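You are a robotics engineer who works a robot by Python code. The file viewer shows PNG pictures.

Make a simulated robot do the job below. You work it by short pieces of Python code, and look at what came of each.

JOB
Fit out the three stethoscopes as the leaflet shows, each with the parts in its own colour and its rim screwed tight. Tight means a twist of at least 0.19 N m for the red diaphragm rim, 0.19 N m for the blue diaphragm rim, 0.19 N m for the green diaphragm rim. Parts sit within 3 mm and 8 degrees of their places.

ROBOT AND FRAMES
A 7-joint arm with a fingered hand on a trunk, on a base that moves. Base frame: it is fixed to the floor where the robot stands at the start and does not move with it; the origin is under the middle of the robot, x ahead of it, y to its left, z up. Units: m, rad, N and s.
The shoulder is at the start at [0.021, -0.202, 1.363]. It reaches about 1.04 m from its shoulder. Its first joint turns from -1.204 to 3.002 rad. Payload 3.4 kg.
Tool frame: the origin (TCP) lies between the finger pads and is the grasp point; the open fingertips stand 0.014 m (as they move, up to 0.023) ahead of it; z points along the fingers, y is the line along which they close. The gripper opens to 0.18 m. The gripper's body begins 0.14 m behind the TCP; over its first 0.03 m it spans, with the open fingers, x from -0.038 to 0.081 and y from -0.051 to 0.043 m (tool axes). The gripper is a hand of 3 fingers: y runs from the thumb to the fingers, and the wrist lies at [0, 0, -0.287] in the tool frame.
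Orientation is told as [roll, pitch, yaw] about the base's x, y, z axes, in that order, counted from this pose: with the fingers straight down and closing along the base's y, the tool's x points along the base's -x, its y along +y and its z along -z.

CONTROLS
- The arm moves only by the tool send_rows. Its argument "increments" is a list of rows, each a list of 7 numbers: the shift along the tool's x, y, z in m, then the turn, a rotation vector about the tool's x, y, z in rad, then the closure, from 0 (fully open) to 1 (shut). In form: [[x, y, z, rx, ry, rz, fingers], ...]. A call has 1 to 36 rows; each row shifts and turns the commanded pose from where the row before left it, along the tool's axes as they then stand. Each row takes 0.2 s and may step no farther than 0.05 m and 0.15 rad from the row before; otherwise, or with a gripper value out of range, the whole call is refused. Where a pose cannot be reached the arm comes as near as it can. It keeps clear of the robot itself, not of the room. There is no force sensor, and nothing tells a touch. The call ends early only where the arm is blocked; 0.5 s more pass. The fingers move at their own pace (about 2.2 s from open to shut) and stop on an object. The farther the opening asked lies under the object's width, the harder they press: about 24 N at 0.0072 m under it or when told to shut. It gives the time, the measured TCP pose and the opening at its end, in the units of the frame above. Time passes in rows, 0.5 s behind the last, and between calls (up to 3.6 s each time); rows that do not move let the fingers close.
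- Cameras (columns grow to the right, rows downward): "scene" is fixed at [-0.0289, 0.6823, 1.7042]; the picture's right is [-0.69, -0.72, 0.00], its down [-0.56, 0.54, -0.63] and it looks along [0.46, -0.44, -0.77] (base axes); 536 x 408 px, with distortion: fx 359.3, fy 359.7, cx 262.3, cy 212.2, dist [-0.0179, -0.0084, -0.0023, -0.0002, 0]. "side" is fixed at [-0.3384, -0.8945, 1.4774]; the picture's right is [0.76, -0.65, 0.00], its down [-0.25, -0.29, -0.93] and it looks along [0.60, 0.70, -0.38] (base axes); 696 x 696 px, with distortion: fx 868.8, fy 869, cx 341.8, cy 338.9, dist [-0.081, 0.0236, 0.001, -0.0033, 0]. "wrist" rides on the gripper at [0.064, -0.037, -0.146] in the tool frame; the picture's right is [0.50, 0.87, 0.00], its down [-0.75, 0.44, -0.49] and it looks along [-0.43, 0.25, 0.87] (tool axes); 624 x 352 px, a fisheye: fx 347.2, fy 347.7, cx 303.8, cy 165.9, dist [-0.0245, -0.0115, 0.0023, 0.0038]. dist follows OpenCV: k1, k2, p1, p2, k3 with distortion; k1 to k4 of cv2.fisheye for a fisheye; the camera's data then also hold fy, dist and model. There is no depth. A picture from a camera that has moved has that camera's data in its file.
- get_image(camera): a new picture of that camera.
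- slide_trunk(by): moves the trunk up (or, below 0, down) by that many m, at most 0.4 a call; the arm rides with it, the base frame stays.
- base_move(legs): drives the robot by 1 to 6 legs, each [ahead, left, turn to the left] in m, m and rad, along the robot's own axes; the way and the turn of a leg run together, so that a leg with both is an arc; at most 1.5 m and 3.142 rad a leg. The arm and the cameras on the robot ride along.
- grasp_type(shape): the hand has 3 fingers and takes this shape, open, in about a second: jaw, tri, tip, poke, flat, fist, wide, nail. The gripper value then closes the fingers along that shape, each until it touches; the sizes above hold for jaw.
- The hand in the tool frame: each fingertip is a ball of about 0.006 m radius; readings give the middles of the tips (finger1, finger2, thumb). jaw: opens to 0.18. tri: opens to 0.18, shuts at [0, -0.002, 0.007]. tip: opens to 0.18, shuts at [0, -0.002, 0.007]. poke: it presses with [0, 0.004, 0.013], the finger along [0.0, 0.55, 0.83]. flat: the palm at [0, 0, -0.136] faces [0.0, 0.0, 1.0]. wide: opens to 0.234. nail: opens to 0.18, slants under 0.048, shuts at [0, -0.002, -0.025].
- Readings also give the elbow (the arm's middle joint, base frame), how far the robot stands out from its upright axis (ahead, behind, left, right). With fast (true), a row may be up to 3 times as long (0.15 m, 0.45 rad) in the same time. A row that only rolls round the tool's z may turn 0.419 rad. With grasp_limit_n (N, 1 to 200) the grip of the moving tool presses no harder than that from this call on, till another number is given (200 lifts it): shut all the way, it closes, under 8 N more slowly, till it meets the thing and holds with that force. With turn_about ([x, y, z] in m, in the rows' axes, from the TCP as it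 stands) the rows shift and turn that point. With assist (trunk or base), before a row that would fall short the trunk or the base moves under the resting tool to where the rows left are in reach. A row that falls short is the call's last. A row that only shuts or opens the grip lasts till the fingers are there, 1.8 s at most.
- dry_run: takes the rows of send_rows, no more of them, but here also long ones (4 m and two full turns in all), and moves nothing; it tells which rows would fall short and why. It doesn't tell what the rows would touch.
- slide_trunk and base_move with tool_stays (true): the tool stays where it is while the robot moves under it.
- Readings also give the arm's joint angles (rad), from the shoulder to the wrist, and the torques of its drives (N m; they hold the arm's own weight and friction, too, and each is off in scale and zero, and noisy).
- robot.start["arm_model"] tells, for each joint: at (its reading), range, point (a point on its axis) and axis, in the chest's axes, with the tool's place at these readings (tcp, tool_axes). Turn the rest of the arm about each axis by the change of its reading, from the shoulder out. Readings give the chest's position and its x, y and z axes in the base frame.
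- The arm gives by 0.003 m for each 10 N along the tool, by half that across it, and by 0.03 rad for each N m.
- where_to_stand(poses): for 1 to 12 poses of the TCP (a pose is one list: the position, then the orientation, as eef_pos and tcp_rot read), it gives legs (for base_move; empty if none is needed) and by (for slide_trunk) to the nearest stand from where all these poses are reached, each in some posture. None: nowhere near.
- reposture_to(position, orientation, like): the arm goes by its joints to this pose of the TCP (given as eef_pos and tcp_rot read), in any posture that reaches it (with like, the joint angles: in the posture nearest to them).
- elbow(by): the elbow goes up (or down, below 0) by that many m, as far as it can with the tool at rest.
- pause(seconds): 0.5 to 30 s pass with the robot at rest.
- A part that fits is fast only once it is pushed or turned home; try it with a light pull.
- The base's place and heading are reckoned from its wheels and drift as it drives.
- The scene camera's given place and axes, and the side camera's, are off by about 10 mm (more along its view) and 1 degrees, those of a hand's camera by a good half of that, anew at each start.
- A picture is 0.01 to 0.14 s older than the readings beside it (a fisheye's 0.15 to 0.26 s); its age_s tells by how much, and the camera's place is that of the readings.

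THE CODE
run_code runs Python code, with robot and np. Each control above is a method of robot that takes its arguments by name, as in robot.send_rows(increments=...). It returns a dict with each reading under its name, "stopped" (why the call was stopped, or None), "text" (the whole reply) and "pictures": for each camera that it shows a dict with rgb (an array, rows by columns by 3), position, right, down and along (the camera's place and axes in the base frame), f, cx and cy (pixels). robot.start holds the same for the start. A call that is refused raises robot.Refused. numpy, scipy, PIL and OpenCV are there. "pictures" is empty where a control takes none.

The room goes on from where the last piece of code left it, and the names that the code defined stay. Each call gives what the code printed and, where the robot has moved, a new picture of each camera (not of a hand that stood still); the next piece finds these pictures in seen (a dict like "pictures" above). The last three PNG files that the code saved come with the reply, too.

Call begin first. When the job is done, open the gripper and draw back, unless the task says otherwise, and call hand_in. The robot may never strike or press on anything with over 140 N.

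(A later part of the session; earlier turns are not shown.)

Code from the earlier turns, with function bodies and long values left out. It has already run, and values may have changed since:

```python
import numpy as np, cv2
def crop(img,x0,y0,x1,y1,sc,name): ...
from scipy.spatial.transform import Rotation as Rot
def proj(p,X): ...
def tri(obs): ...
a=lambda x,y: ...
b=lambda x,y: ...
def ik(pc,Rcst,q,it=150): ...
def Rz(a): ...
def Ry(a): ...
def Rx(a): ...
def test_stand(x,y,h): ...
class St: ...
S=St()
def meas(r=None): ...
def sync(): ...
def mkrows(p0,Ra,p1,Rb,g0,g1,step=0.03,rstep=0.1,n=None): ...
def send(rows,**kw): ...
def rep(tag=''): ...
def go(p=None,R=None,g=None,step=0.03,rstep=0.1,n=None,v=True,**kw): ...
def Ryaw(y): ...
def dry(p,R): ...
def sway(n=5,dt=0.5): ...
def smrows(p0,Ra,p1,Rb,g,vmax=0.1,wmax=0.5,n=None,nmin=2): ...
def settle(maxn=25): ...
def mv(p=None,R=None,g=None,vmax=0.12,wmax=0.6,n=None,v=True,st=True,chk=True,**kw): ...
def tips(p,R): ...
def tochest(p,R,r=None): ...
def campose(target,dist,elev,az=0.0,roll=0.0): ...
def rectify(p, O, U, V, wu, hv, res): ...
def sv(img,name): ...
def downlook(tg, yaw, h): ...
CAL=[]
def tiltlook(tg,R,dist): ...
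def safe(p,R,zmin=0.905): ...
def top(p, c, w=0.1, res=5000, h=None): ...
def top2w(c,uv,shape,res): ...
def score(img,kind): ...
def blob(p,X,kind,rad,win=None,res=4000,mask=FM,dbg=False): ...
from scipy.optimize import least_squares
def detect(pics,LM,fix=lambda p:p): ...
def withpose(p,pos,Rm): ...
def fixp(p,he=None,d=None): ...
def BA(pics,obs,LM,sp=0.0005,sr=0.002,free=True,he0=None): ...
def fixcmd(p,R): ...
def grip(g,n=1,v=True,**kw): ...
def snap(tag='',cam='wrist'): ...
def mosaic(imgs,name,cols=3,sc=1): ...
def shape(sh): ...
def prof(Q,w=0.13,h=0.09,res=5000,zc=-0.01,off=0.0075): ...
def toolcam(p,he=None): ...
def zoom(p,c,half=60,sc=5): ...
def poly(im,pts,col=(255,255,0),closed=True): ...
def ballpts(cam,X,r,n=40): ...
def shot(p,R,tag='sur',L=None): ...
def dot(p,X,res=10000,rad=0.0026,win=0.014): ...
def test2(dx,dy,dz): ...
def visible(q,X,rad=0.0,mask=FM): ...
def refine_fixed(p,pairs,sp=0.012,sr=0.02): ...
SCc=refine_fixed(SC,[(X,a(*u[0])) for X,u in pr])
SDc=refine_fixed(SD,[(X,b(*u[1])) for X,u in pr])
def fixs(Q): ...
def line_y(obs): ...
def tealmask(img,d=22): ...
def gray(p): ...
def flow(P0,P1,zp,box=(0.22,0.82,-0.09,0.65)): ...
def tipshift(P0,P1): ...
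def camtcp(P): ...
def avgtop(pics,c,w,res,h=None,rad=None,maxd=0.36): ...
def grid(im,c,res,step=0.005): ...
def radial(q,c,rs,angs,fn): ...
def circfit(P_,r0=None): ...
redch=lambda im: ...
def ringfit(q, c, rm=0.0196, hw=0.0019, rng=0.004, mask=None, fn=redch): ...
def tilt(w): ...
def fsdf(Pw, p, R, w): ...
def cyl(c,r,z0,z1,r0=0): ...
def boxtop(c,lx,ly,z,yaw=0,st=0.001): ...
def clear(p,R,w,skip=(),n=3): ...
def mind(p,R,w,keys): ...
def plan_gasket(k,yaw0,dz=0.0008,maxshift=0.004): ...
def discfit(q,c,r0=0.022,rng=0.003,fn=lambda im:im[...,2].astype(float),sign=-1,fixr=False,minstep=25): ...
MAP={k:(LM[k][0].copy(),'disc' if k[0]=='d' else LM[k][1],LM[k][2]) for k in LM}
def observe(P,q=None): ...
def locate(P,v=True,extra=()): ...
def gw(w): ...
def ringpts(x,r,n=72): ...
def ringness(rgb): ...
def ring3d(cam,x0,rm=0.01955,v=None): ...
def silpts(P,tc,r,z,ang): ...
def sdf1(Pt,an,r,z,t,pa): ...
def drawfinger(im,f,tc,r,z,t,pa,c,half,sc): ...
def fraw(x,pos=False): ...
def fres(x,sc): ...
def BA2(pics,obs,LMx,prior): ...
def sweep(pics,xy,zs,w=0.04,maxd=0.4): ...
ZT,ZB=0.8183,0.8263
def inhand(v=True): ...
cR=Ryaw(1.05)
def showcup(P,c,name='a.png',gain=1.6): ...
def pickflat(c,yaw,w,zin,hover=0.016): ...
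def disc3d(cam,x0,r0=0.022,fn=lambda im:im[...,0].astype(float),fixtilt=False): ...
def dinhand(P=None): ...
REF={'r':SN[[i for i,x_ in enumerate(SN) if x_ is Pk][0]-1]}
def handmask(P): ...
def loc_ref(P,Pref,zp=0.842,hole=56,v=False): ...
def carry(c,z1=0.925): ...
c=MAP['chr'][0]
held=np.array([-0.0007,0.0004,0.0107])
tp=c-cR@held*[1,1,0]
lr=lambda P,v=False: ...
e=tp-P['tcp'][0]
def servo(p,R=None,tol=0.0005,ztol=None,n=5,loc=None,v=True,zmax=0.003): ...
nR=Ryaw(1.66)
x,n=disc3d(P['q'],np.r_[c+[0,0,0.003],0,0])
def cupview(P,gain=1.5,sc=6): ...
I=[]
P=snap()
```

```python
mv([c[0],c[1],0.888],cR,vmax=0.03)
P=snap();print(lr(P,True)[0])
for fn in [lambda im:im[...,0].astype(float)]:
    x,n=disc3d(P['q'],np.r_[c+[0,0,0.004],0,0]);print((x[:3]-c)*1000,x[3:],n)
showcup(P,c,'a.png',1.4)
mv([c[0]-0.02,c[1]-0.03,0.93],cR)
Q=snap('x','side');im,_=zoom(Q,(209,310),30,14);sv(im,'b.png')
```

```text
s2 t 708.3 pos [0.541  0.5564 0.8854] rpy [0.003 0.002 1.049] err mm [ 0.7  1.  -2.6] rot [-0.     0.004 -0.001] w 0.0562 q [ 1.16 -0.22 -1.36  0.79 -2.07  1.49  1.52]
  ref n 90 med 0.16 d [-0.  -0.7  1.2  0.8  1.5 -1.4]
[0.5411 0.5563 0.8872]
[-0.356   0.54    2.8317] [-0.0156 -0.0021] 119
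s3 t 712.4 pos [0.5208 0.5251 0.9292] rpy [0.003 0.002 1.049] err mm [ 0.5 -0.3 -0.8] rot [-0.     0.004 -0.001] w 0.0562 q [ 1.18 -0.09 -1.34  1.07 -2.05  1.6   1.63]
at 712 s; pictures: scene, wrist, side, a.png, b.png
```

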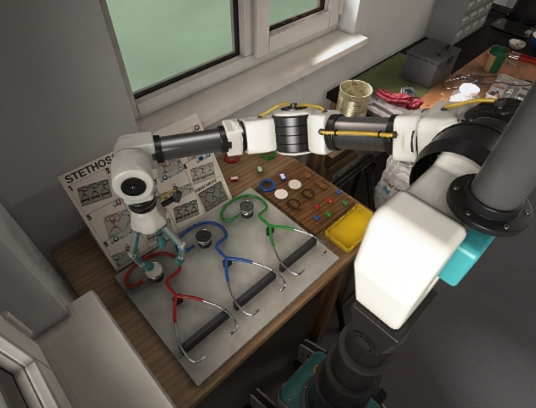

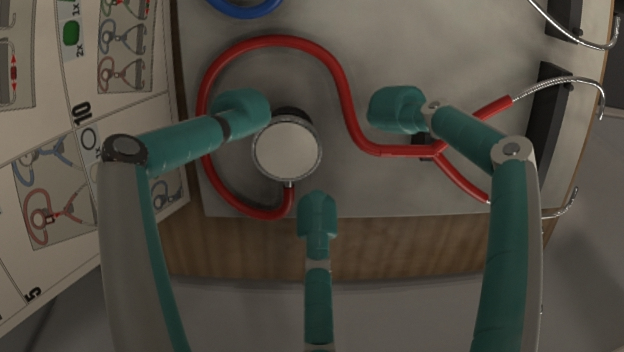

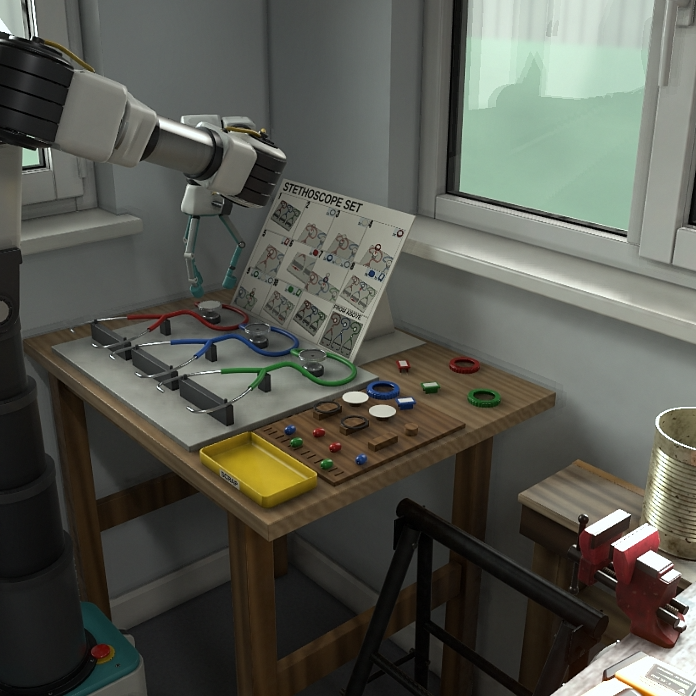

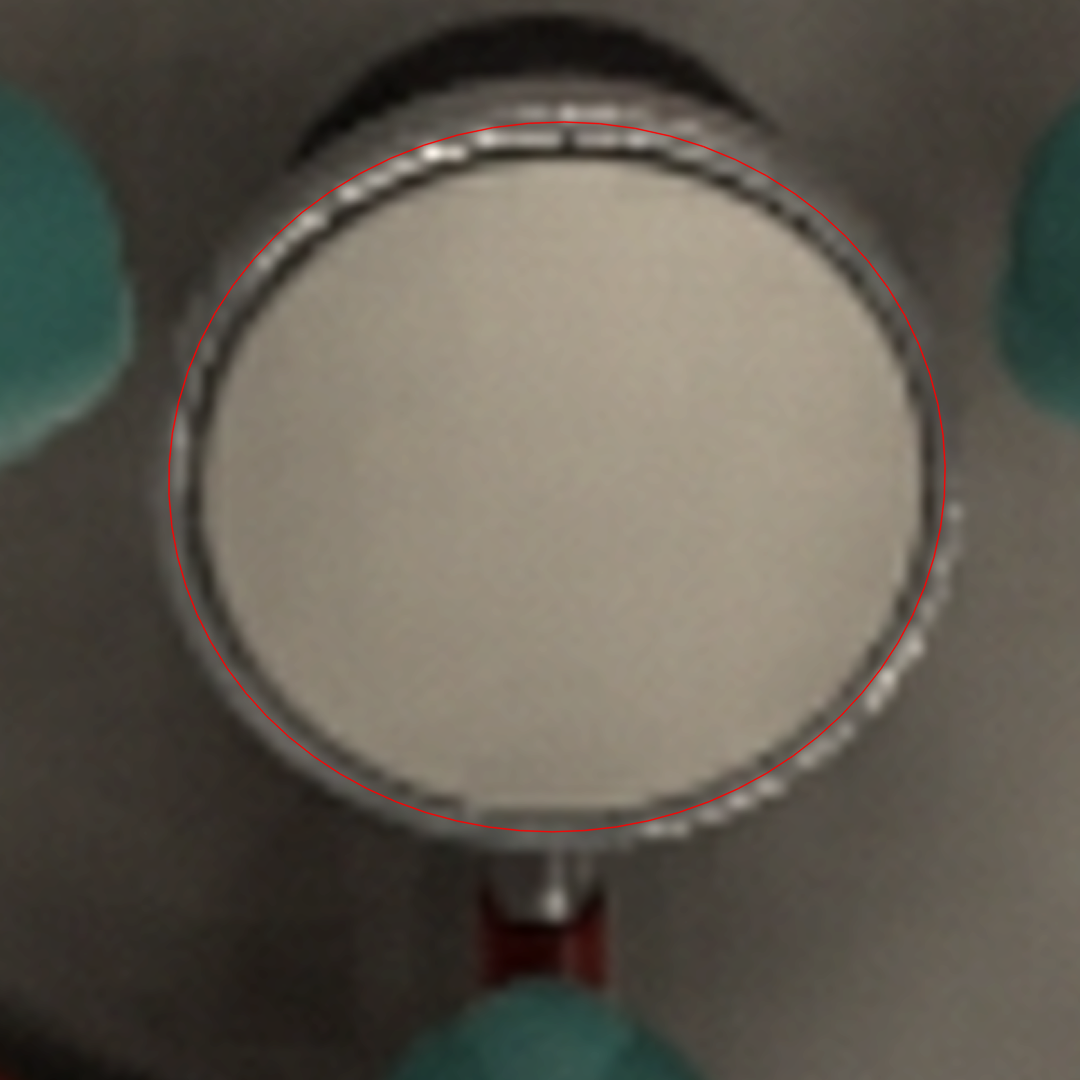

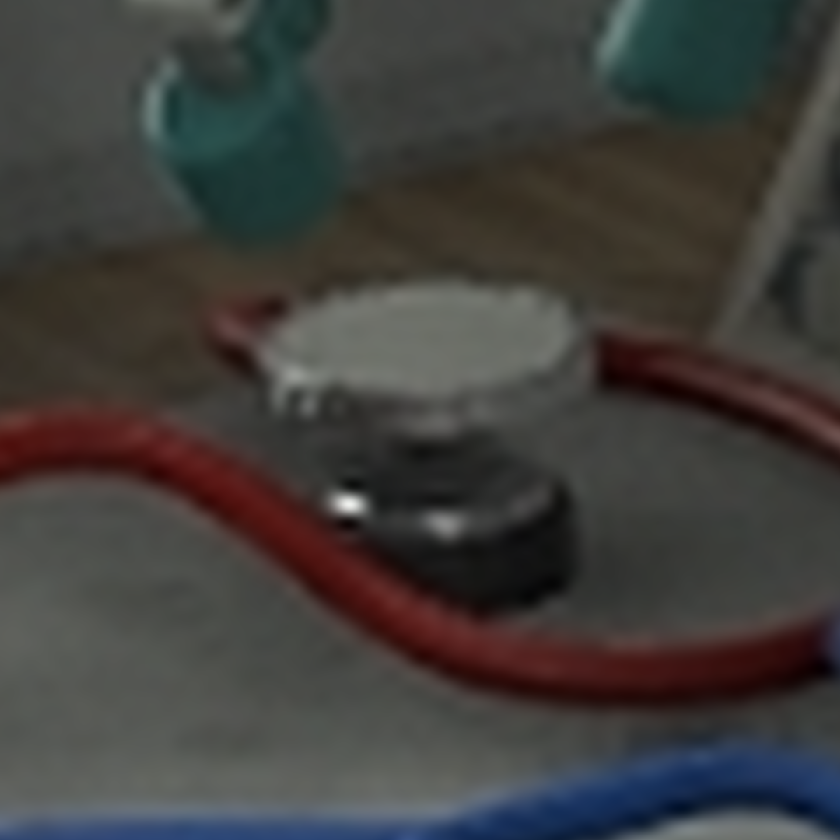

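```python
mv([0.52,0.25,0.95],Ryaw(0.6))
shape('jaw')
SL=[]
for p,R in [([0.60,0.04,0.92],Ry(-0.45)@Ryaw(-0.52)),([0.60,0.04,1.12],Ry(-0.25)@Ryaw(-0.52))]:
    T=tips(np.array(p),R);print(T)
    assert T[:,2].min()>0.88 and T[:,0].max()<0.72
    if p[2]<1: mv([0.55,0.04,0.96],Ryaw(-0.3))
    P=shot(p,R,L=SL);locate(P)
mosaic([x_['rgb'] for x_ in SL],'a.png',1,2)
```

```text
s3 t 719.4 pos [0.5203 0.2513 0.9489] rpy [ 0.003 -0.001  0.596] err mm [ 0.3  1.3 -1.1] rot [ 0.003  0.001 -0.004] w 0.0562 q [ 1.1   0.58 -1.23  1.63 -1.96  1.65  1.94]
jaw 0.1242 [[0.0587, 0.0339, 0.0072], [-0.0579, 0.0338, 0.0075], [-0.0002, -0.0678, 0.0069]] None
[[ 0.5724  0.0986  0.8987]
 [ 0.6636  0.0406  0.9424]
 [ 0.5728 -0.0189  0.8992]]
s3 t 726.8 pos [0.5497 0.0399 0.9591] rpy [-0.003  0.002 -0.299] err mm [-0.3 -0.1 -0.9] rot [-0.002  0.003  0.001] w 0.1801 q [ 1.02  0.94 -1.06  1.56 -1.89  1.61  2.41]
s4 t 732.1 pos [0.5994 0.0398 0.9173] rpy [ 0.231 -0.385 -0.565] err mm [-0.6 -0.2 -2.7] rot [-0.002  0.004 -0.   ] w 0.1801 q [ 0.82  1.04 -1.02  1.77 -2.23  1.18  2.8 ]
  loc {'tb': 0.2, 'tg': 0.3, 'chg': 0.2} d [-1.   0.3 -0.7  1.5  1.  -0.5]
[[ 0.5553  0.1231  1.1008]
 [ 0.6961  0.0404  1.1361]
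 [ 0.5559 -0.0445  1.1004]]
s1 t 736.7 pos [0.6004 0.0406 1.1181] rpy [ 0.132 -0.218 -0.534] err mm [ 0.4  0.6 -1.9] rot [ 0.004 -0.004  0.001] w 0.1801 q [ 1.18  0.97 -0.91  1.69 -1.91  1.71  2.67]
at 737 s; pictures: scene, wrist, side, a.png
```

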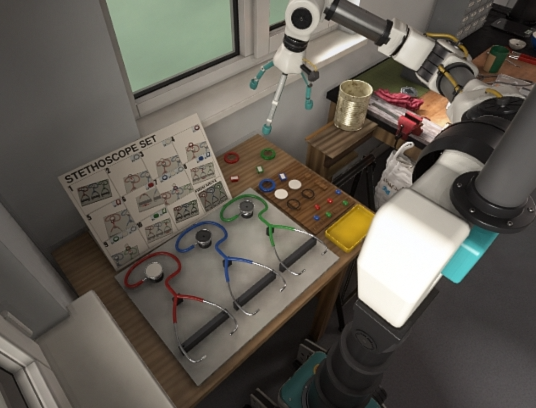

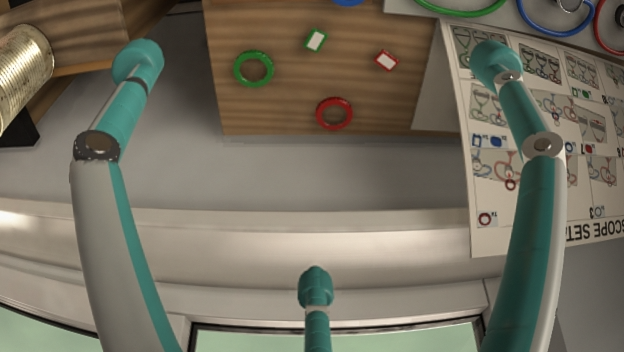

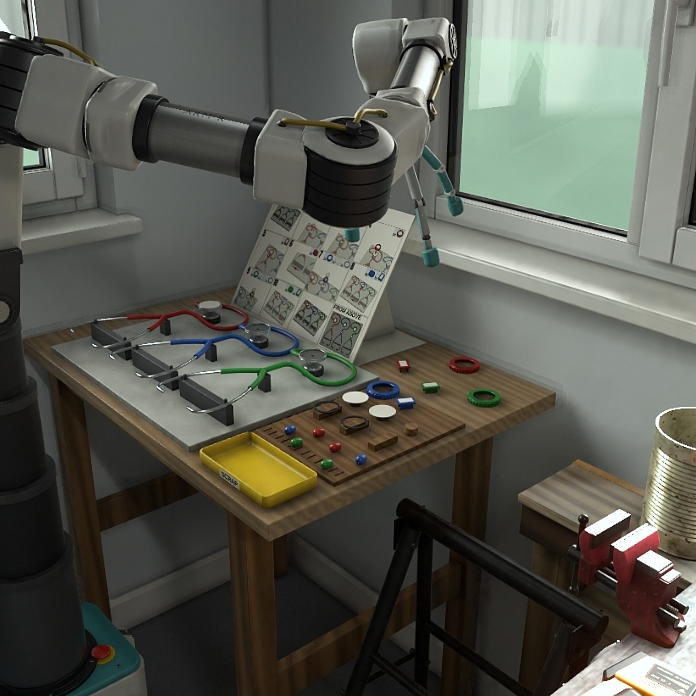

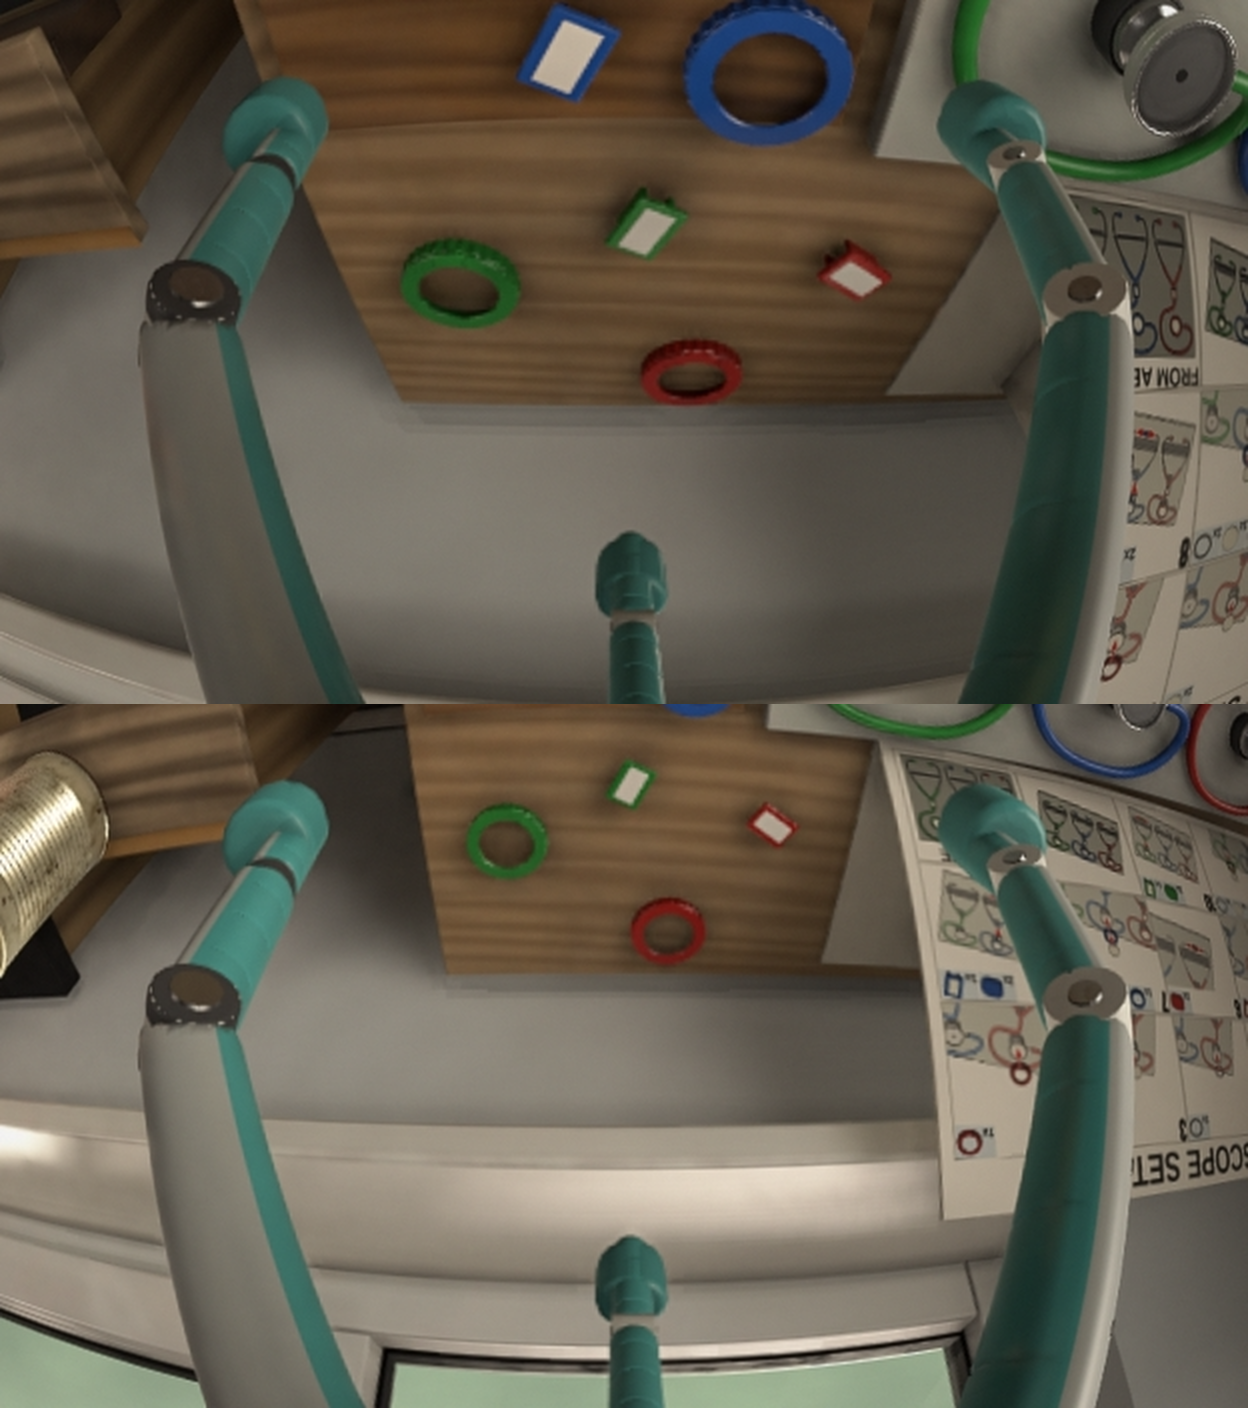

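```python
q0_,q1_=SL[0]['q'],SL[1]['q']
print('bottom',line_y([(q0_,(20,302)),(q0_,(90,325)),(q0_,(440,345)),(q1_,(300,211.5)),(q1_,(200,208)),(q1_,(440,209))]))
print('top',line_y([(q0_,(20,319)),(q0_,(70,337)),(q1_,(300,230)),(q1_,(200,227)),(q1_,(440,228))]))
print('top+side',line_y([(SCc,(203.8,122)),(SCc,(367,38.3)),(SDc,b(905,205)),(q1_,(300,230)),(q1_,(200,227))]))
def colsc(kind):
    def fn(im):
        f=im.astype(float)+4;r,g,b_=f[...,0],f[...,1],f[...,2]
        return 100*{'r':np.log(r/g)-0.3,'g':np.log(g/r)+0.3,'b':np.log(b_/r)+0.6}[kind]
    return fn
I=[]
for k,c_ in [('r',(0.7854,0.078)),('g',(0.7089,-0.036)),('b',(0.587,0.0848))]:
    z=(ZB if k=='b' else ZT)+0.009;cc=np.r_[c_,z]
    for P_ in [SL[0],SL[1]] if k!='b' else [SL[0],CAL[5]]:
        I.append(grid(top(fixp(P_,d=P_['d']),cc,0.075,7000)*1.4,cc,7000,0.01))
mosaic([I[0],I[2],I[4],I[1],I[3],I[5]],'a.png',3)
```

```text
bottom [0.7957 0.9978]
top [0.806  1.0178]
top+side [0.79   1.0252]
at 737 s; pictures: a.png
```

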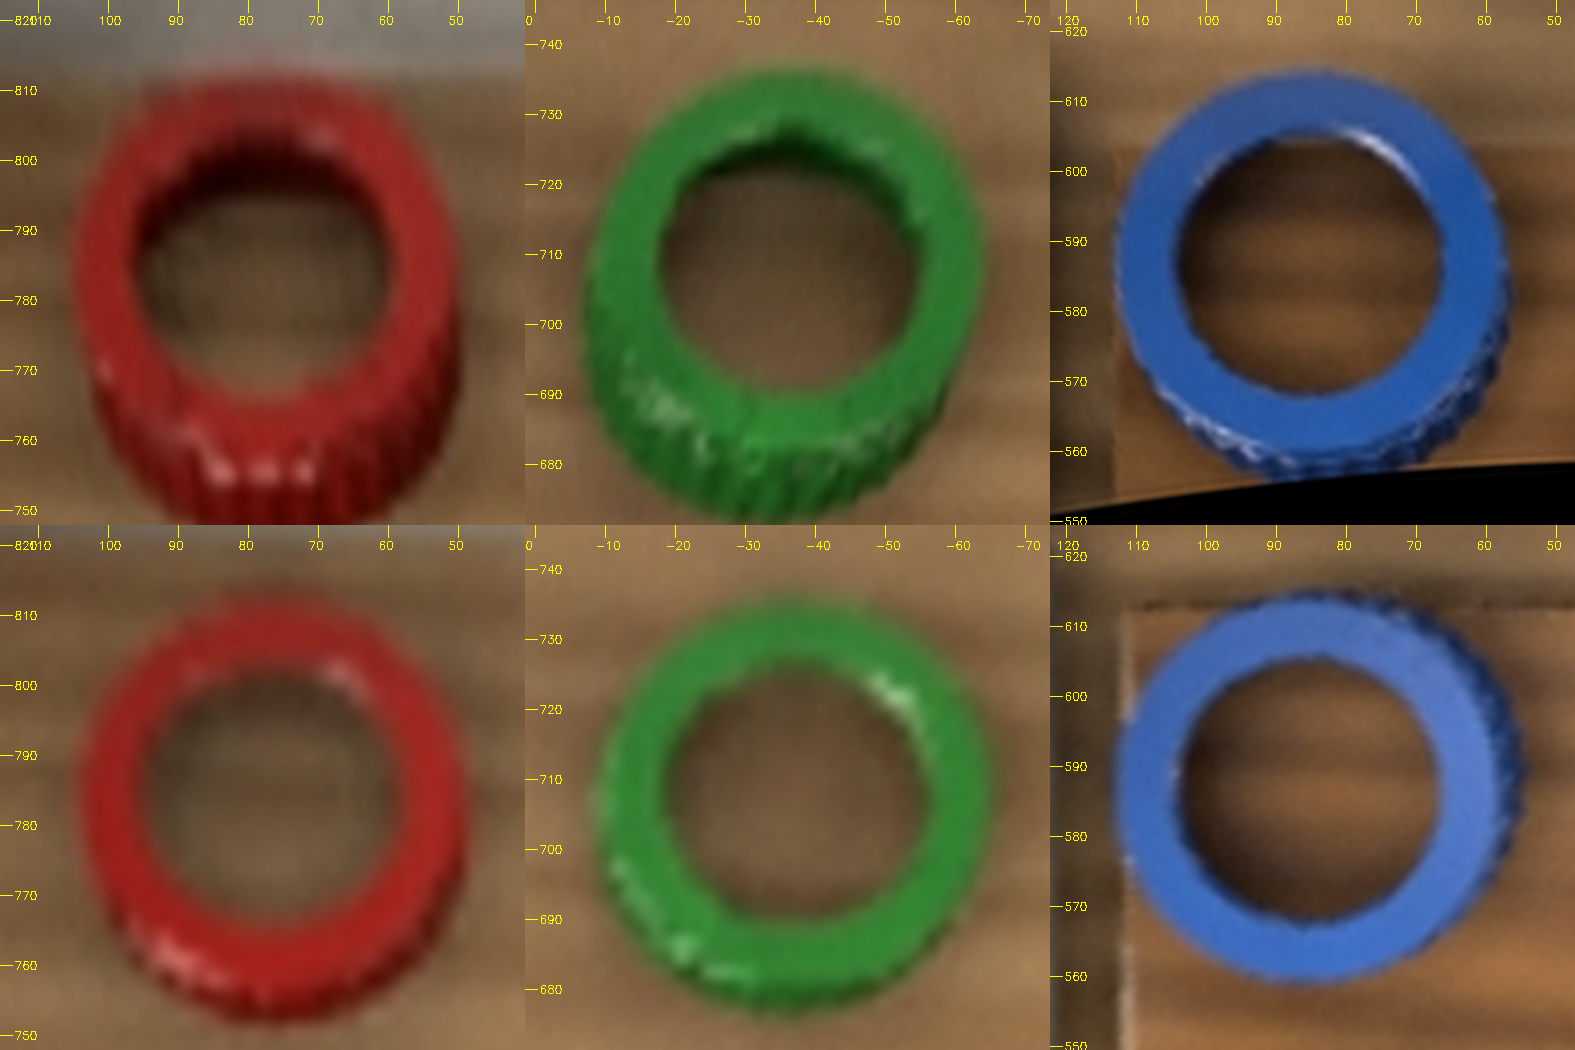

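```python
mv([0.55,0.06,1.0],Ryaw(-0.524))
r=robot.slide_trunk(by=-0.07,tool_stays=True);S.r=r;print(r['stopped'],r['chest position']);settle();rep('after trunk')
hR=Ry(0.21)@Ryaw(-0.524);F2=np.array([-0.083,0.048,0.0072])
def attip(t,R=None): R=hR if R is None else R;return np.array(t)-R@F2
for t in [(0.72,0.077,0.90),(0.779,0.077,0.86),(0.779,0.077,ZT+0.0105)]:
    p=attip(t);print(p,tips(p,hR),dry(p,hR).split('\n')[0][:150])
```

```text
s1 t 740.3 pos [0.5491 0.0605 0.9987] rpy [-0.001  0.006 -0.525] err mm [-0.9  0.5 -1.3] rot [ 0.002  0.006 -0.001] w 0.1801 q [ 1.04  0.9  -1.    1.6  -1.89  1.72  2.68]
None [0.0239, 0.3205, 1.2947]
after trunk t 744.8 pos [0.5472 0.0606 0.9987] rpy [-0.001  0.006 -0.525] err mm [-2.8  0.6 -1.3] rot [ 0.002  0.006 -0.001] w 0.1801 q [ 1.15  0.91 -0.96  1.63 -1.83  1.84  2.71]
[0.6277 0.077  0.927 ] [[ 0.5795  0.1602  0.9296]
 [ 0.7209  0.077   0.8988]
 [ 0.5792 -0.0074  0.9291]] every row is in reach
[0.6867 0.077  0.887 ] [[ 0.6385  0.1602  0.8896]
 [ 0.7799  0.077   0.8588]
 [ 0.6382 -0.0074  0.8891]] every row is in reach
[0.6867 0.077  0.8558] [[ 0.6385  0.1602  0.8584]
 [ 0.7799  0.077   0.8276]
 [ 0.6382 -0.0074  0.8579]] every row is in reach
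at 745 s; pictures: scene, wrist, side
```

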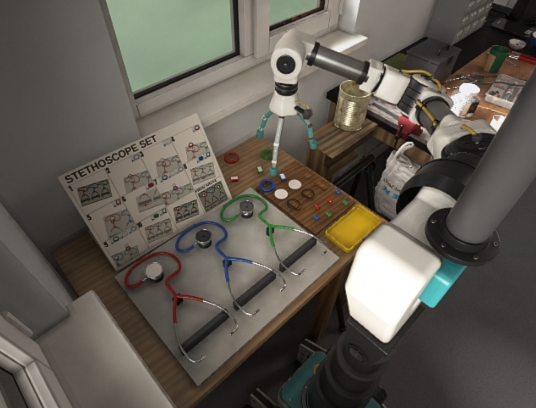

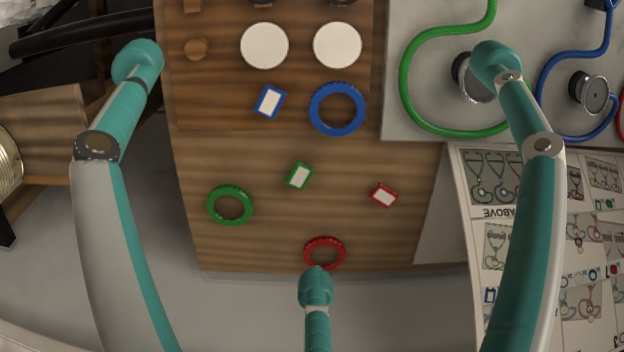

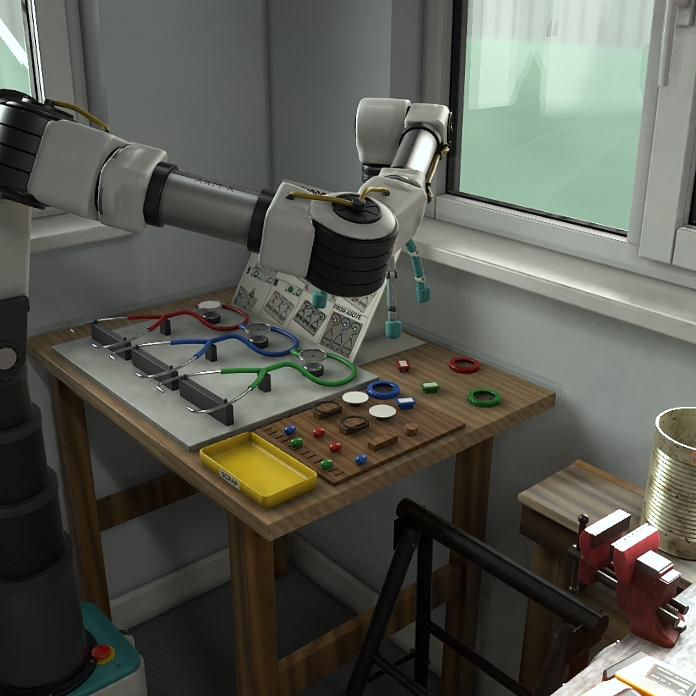

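```python
mv(attip((0.70,0.077,0.93)),hR,vmax=0.08)
mv(attip((0.72,0.077,0.862)),hR,vmax=0.05)
mv(attip((0.755,0.077,0.855)),hR,vmax=0.03)
P=snap();print(locate(P)[0],S.r['elbow'])
Q=snap('x','side');Q2=snap('x','scene');crop(Q['rgb'],330,130,570,430,4,'a.png');crop(Q2['rgb'],160,30,360,220,5,'b.png')
```

```text
s4 t 750.4 pos [0.6072 0.0788 0.9553] rpy [-0.104  0.18  -0.533] err mm [-0.5  1.8 -1.7] rot [ 0.001 -0.002  0.   ] w 0.1801 q [ 1.26  0.67 -1.12  1.14 -1.82  1.87  2.52]
s2 t 755.4 pos [0.626  0.077  0.8877] rpy [-0.104  0.18  -0.533] err mm [-1.7  0.  -1.3] rot [ 0.001 -0.002  0.   ] w 0.1801 q [ 1.21  0.61 -1.15  0.99 -1.87  1.76  2.43]
s8 t 763.9 pos [0.6607 0.0771 0.8817] rpy [-0.106  0.18  -0.533] err mm [-2.   0.1 -0.3] rot [-0.001 -0.001  0.001] w 0.1801 q [ 1.25  0.5  -1.16  0.77 -1.9   1.73  2.32]
  loc {'tg': 0.1} d [-0.4  0.6  0.4 -0.5  0.1  0.6]
[0.6627 0.0781 0.8811] [0.3797, -0.0282, 1.1905]
at 764 s; pictures: scene, wrist, side, a.png, b.png
```

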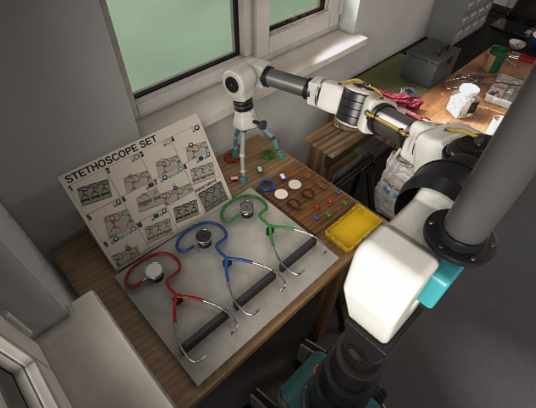

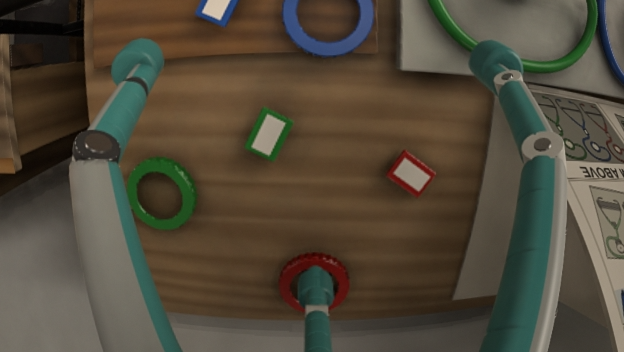

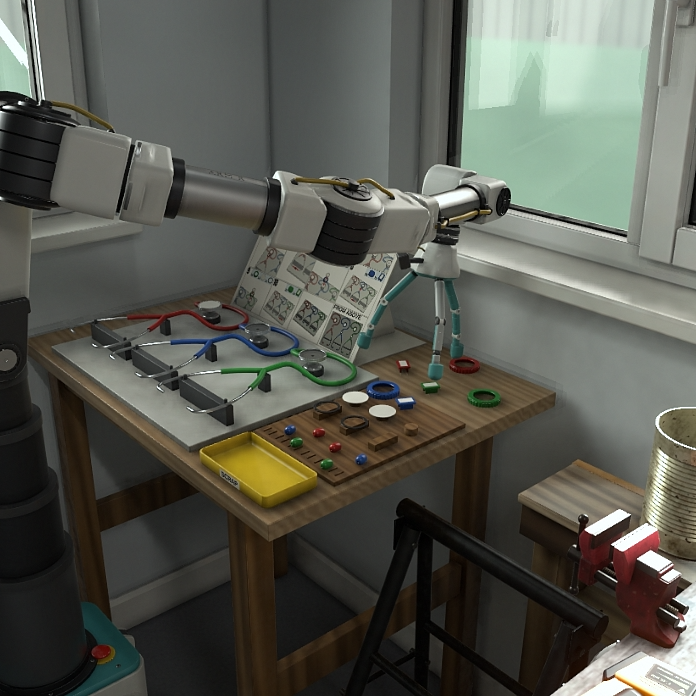

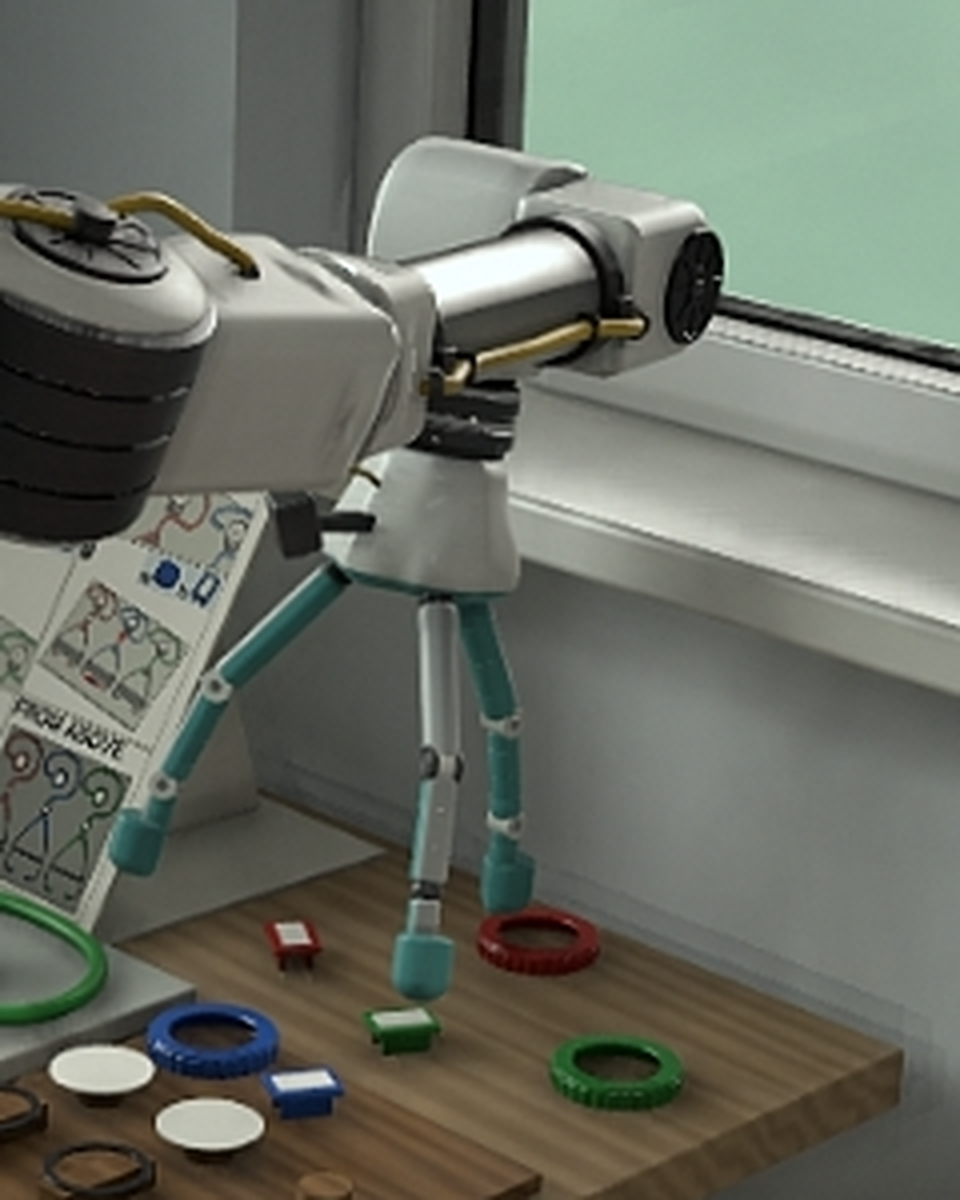

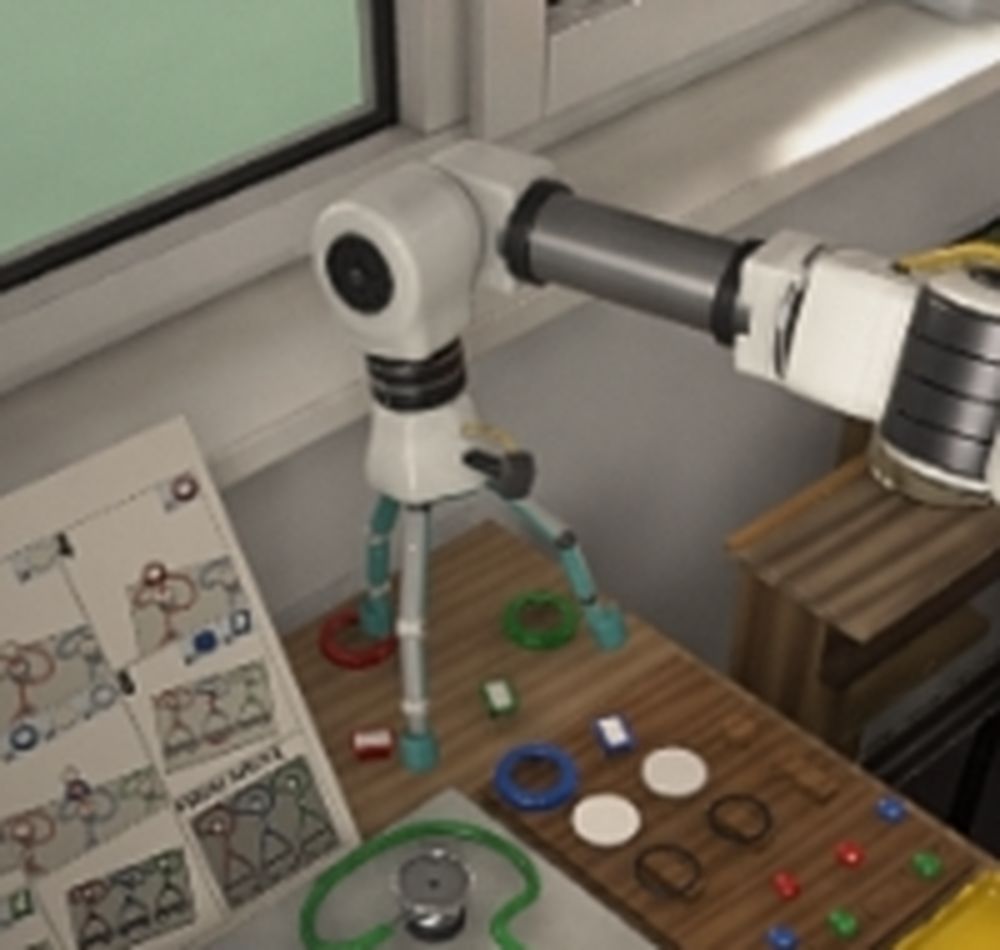

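```python
mv(attip((0.780,0.0765,0.85)),hR,vmax=0.02)
mv(attip((0.780,0.0765,ZT+0.0125)),hR,vmax=0.015)
P=snap();pt,Rt=locate(P);print('tip',pt+Rt@F2,S.r['fingertips']);A_=P['rgb'][200:352,230:400]
mv(attip((0.755,0.075,ZT+0.0125)),hR,vmax=0.015)
P=snap();pt,Rt=locate(P);print('tip',pt+Rt@F2,S.r['fingertips'])
mosaic([A_,P['rgb'][200:352,230:400]],'a.png',2,4)
```

```text
s2 t 768.5 pos [0.6884 0.0776 0.8753] rpy [-0.106  0.18  -0.533] err mm [ 0.7  1.1 -1.7] rot [-0.001 -0.001  0.001] w 0.1801 q [ 1.29  0.41 -1.17  0.56 -1.93  1.69  2.21]
s3 t 774.4 pos [0.6863 0.0772 0.8569] rpy [-0.106  0.18  -0.533] err mm [-1.4  0.7 -0.9] rot [-0.001 -0.001  0.001] w 0.1801 q [ 1.27  0.39 -1.17  0.53 -1.93  1.66  2.2 ]
  loc {'tg': 0.1} d [-1.3  0.5 -0.  -0.8  0.8  0.1]
tip [0.78   0.0784 0.8299] [[0.083, 0.0482, 0.0075], [-0.084, 0.0486, 0.0082], [-0.0007, -0.097, 0.0081]]
s4 t 781.1 pos [0.6607 0.0759 0.8573] rpy [-0.104  0.18  -0.533] err mm [-2.   0.9 -0.5] rot [ 0.001 -0.002  0.   ] w 0.1801 q [ 1.23  0.5  -1.17  0.74 -1.91  1.69  2.3 ]
  loc {'tg': 0.1} d [-0.8  1.8  0.1 -0.2  0.3  0.5]
tip [0.7536 0.0761 0.8301] [[0.083, 0.0482, 0.0075], [-0.084, 0.0486, 0.0082], [-0.0007, -0.097, 0.0081]]
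at 781 s; pictures: scene, wrist, side, a.png
```

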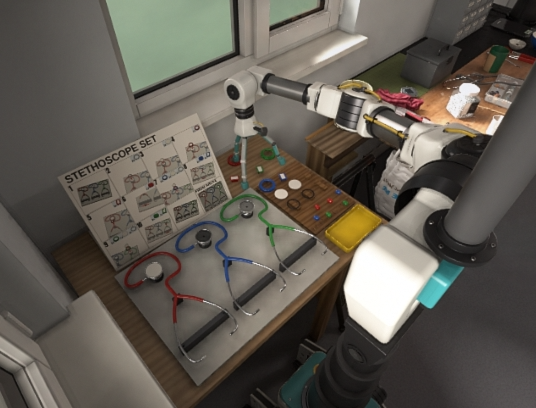

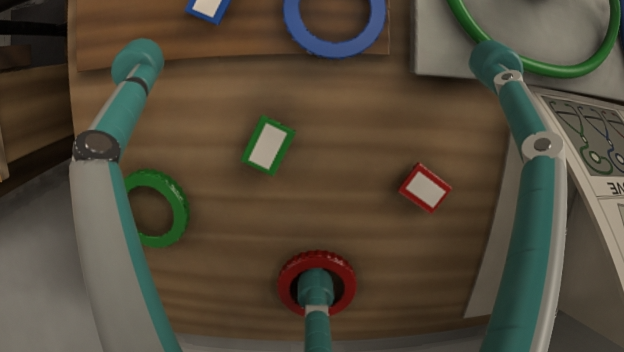

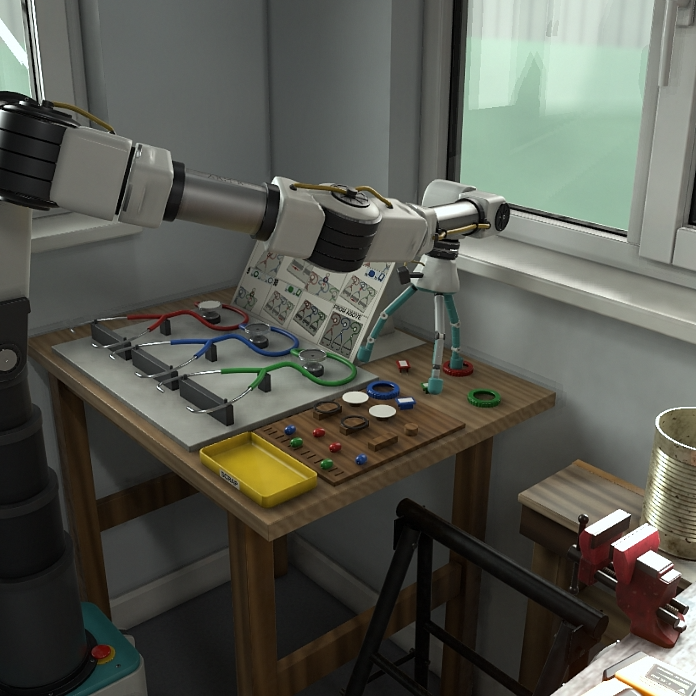

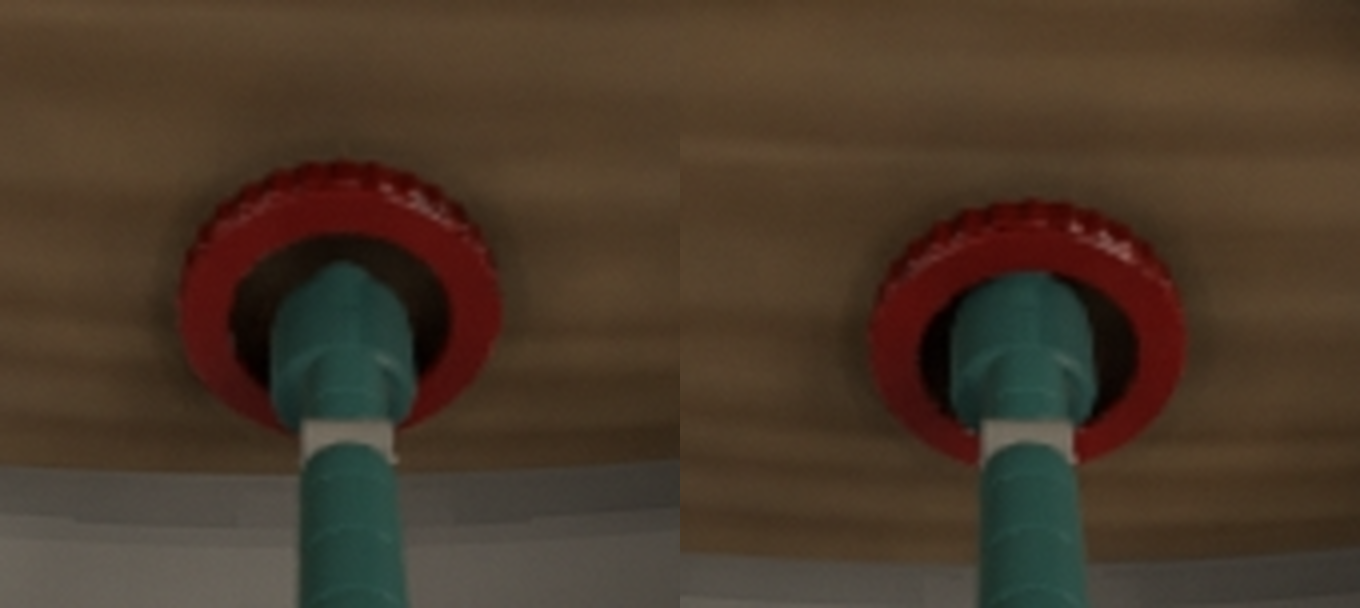

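```python
mv(attip((0.707,0.074,ZT+0.0125)),hR,vmax=0.02)
mv(attip((0.711,0.074,ZT+0.0125)),hR,n=3,v=False)
mv(attip((0.711,0.074,0.90)),hR,vmax=0.04)
grip(gw(0.072),3)
gR=Ryaw(0.14);mv([0.70,0.074,0.90],gR,vmax=0.05)
P=snap();locate(P)
def rimfit(q,c,kind,rin=0.019,rout=0.0278):
    # top face: near half of the hole's edge + far half of the outer edge (both lie in the top plane)
    c=np.array(c,float);img=colsc(kind)(cv2.GaussianBlur(q['rgb'],(0,0),0.5));tm=tealmask(q['rgb'],3)
    for rng in [0.006,0.0025,0.0012]:
        az=np.arctan2(*(q['position']-c)[[1,0]]);E=[];Rr=[]
        for r0,angs,sg in [(rin,az+np.linspace(-1.35,1.35,40),1),(rout-0.0005,az+np.pi+np.linspace(-1.3,1.3,50),-1)]:
            rs=np.arange(r0-rng-0.002,r0+rng+0.002,0.0001);v,uv=radial(q,c,rs,angs,lambda im:img);d=sg*(np.roll(v,-7,1)-np.roll(v,7,1));d[:,np.abs(rs-r0)>rng]=-1e9
            j=d.argmax(1);u=uv[np.arange(len(j)),j].astype(int);ok=(u[:,0]>1)&(u[:,0]<622)&(u[:,1]>1)&(u[:,1]<350);ok[ok]&=tm[u[ok,1],u[ok,0]]==0;ok&=d.max(1)>20
            E.append((c[:2]+np.c_[np.cos(angs),np.sin(angs)]*rs[j][:,None])[ok])
        o=least_squares(lambda x:np.r_[np.linalg.norm(E[0]-x[:2],axis=1)-x[2],np.linalg.norm(E[1]-x[:2],axis=1)-x[3],0.3*(x[2]-rin),0.3*(x[3]-rout)],np.r_[c[:2],rin,rout],loss='cauchy',f_scale=0.0002,x_scale=1e-3);c[:2]=o.x[:2]
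    return c,o.x[2:],[len(e) for e in E]
print(rimfit(P['q'],[0.72,0.074,ZT+0.009],'r'),rimfit(P['q'],[0.709,-0.0365,ZT+0.009],'g'))
o=[(q,proj(q,rimfit(q,[0.587,0.0853,ZB+0.009],'b')[0])) for q in [fixp(P_,d=P_['d']) for P_ in CAL] if visible(q,[0.587,0.0853,0.835],0.02)]
print(tri(o)[0],len(o))
```

```text
s2 t 787.0 pos [0.6134 0.074  0.855 ] rpy [-0.104  0.18  -0.533] err mm [-1.3  0.  -2.8] rot [ 0.001 -0.002  0.   ] w 0.1801 q [ 1.16  0.63 -1.16  1.03 -1.87  1.71  2.44]
s2 t 796.9 pos [0.6164 0.0747 0.9252] rpy [-0.104  0.18  -0.533] err mm [-2.3  0.7 -1.8] rot [ 0.001 -0.002  0.   ] w 0.1801 q [ 1.24  0.65 -1.14  1.08 -1.84  1.82  2.47]
g 0.6000000000000001 w 0.0713 [[0.037, 0.0212, 0.0063], [-0.0372, 0.0217, 0.0076], [0.0001, -0.0416, 0.0076]]
s5 t 807.5 pos [0.6984 0.0751 0.8987] rpy [ 0.001 -0.001  0.139] err mm [-1.6  1.1 -1.3] rot [ 0.001 -0.001 -0.001] w 0.0713 q [ 1.26  0.59 -1.18  0.94 -1.91  1.58  1.74]
  loc {'tg': 0.1} d [-0.3  1.4  0.3  0.1 -0.6 -0.2]
(array([0.7202, 0.076 , 0.8273]), array([0.0185, 0.0278]), [40, 50]) (array([ 0.7092, -0.0365,  0.8273]), array([0.0187, 0.0275]), [30, 44])
[0.5864 0.0853 0.8353] 12
at 808 s; pictures: scene, wrist, side
```

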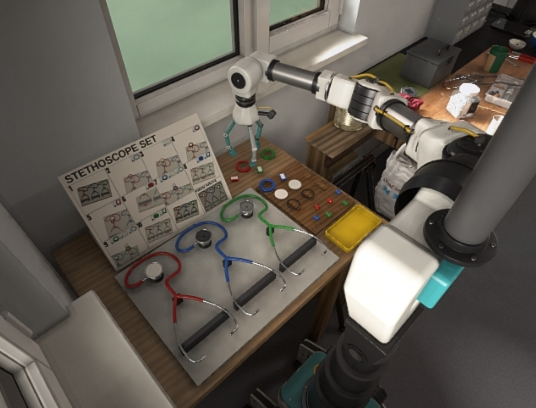

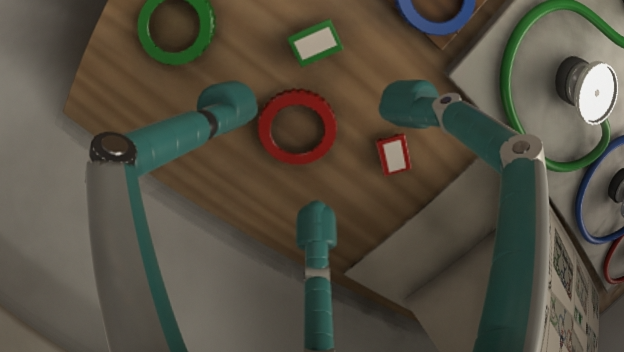

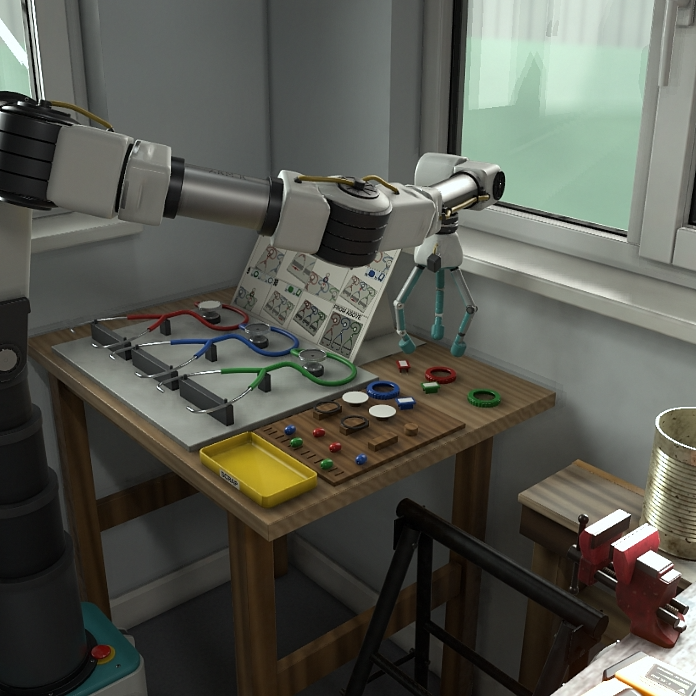

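```python
MAP['rimr']=(np.array([0.7202,0.076,ZT+0.009]),'rim','r');MAP['rimg']=(np.array([0.7092,-0.0365,ZT+0.009]),'rim','g');MAP['rimb']=(np.array([0.5864,0.0853,0.8353]),'rim','b')
_obs0=observe
def observe(P,q=None):
    q=q or fixp(P);keep={k:v for k,v in MAP.items() if v[1]=='rim'}
    for k in keep: del MAP[k]
    try: o=_obs0(P,q)
    finally: MAP.update(keep)
    for k,(X,_,kind) in keep.items():
        if np.linalg.norm(q['position']-X)<0.33 and visible(q,X,0.015,None):
            try:
                c_,r_,n=rimfit(q,X,kind)
                if min(n)>=25 and abs(r_[0]-0.0187)<0.0006 and abs(r_[1]-0.0277)<0.0006 and np.linalg.norm(c_-X)<0.005: o.append((k,proj(q,c_),0.3))
            except Exception: pass
    return o
gp=MAP['rimr'][0]+[0,0,0.0083]
mv(gp+[0,0,0.03],gR,vmax=0.04);servo(gp+[0,0,0.03],gR,tol=0.001,ztol=0.001,n=2)
mv(S.p-[0,0,0.029],vmax=0.02);P=servo(gp,gR,tol=0.0007,ztol=0.0006,n=4,zmax=0.002);locate(P)
del MAP['rimr']
grip(gw(0.059),2,grasp_limit_n=8);grip(gw(0.049),3)
P=snap();locate(P);print(P['tcp'][0],rimfit(P['q'],gp-[0,0,0.0083],'r'))
crop(P['rgb'],200,50,440,250,4.5,'a.png')
```

```text
s2 t 811.6 pos [0.7197 0.0769 0.8632] rpy [0.001 0.001 0.139] err mm [-0.5  0.9 -2.4] rot [ 0.001  0.001 -0.001] w 0.0713 q [ 1.25  0.51 -1.19  0.77 -1.93  1.51  1.66]
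  servo err mm [ 0.05 -0.95  1.49] mrad [-0.7 -1.2  1.7]
  servo err mm [ 0.79 -0.43  0.73] mrad [-0.6 -1.   1.1]
s2 t 820.0 pos [0.7191 0.0768 0.8351] rpy [0.001 0.001 0.139] err mm [-1.1  1.7 -2.8] rot [ 0.001  0.001 -0.001] w 0.0713 q [ 1.22  0.49 -1.19  0.73 -1.94  1.46  1.64]
  servo err mm [ 0.8  -0.73 -0.34] mrad [-0.6 -0.7  0.2]
  servo err mm [ 0.43 -0.23  0.01] mrad [-0.2 -2.   1.8]
  loc {'rimr': 0.0} d [ 0.6  0.6  0.   0.3 -0.4  0.3]
g 0.6722222222222223 w 0.0596 [[0.0314, 0.0182, 0.0066], [-0.0307, 0.0174, 0.0068], [-0.0002, -0.036, 0.0066]]
g 0.7277777777777777 w 0.0539 [[0.0281, 0.016, 0.0069], [-0.0266, 0.0143, 0.007], [0.0006, -0.0317, 0.0056]]
[0.7195 0.0761 0.8357] (array([0.7194, 0.0759, 0.8273]), array([0.0187, 0.0276]), [40, 44])
at 828 s; pictures: scene, wrist, side, a.png
```

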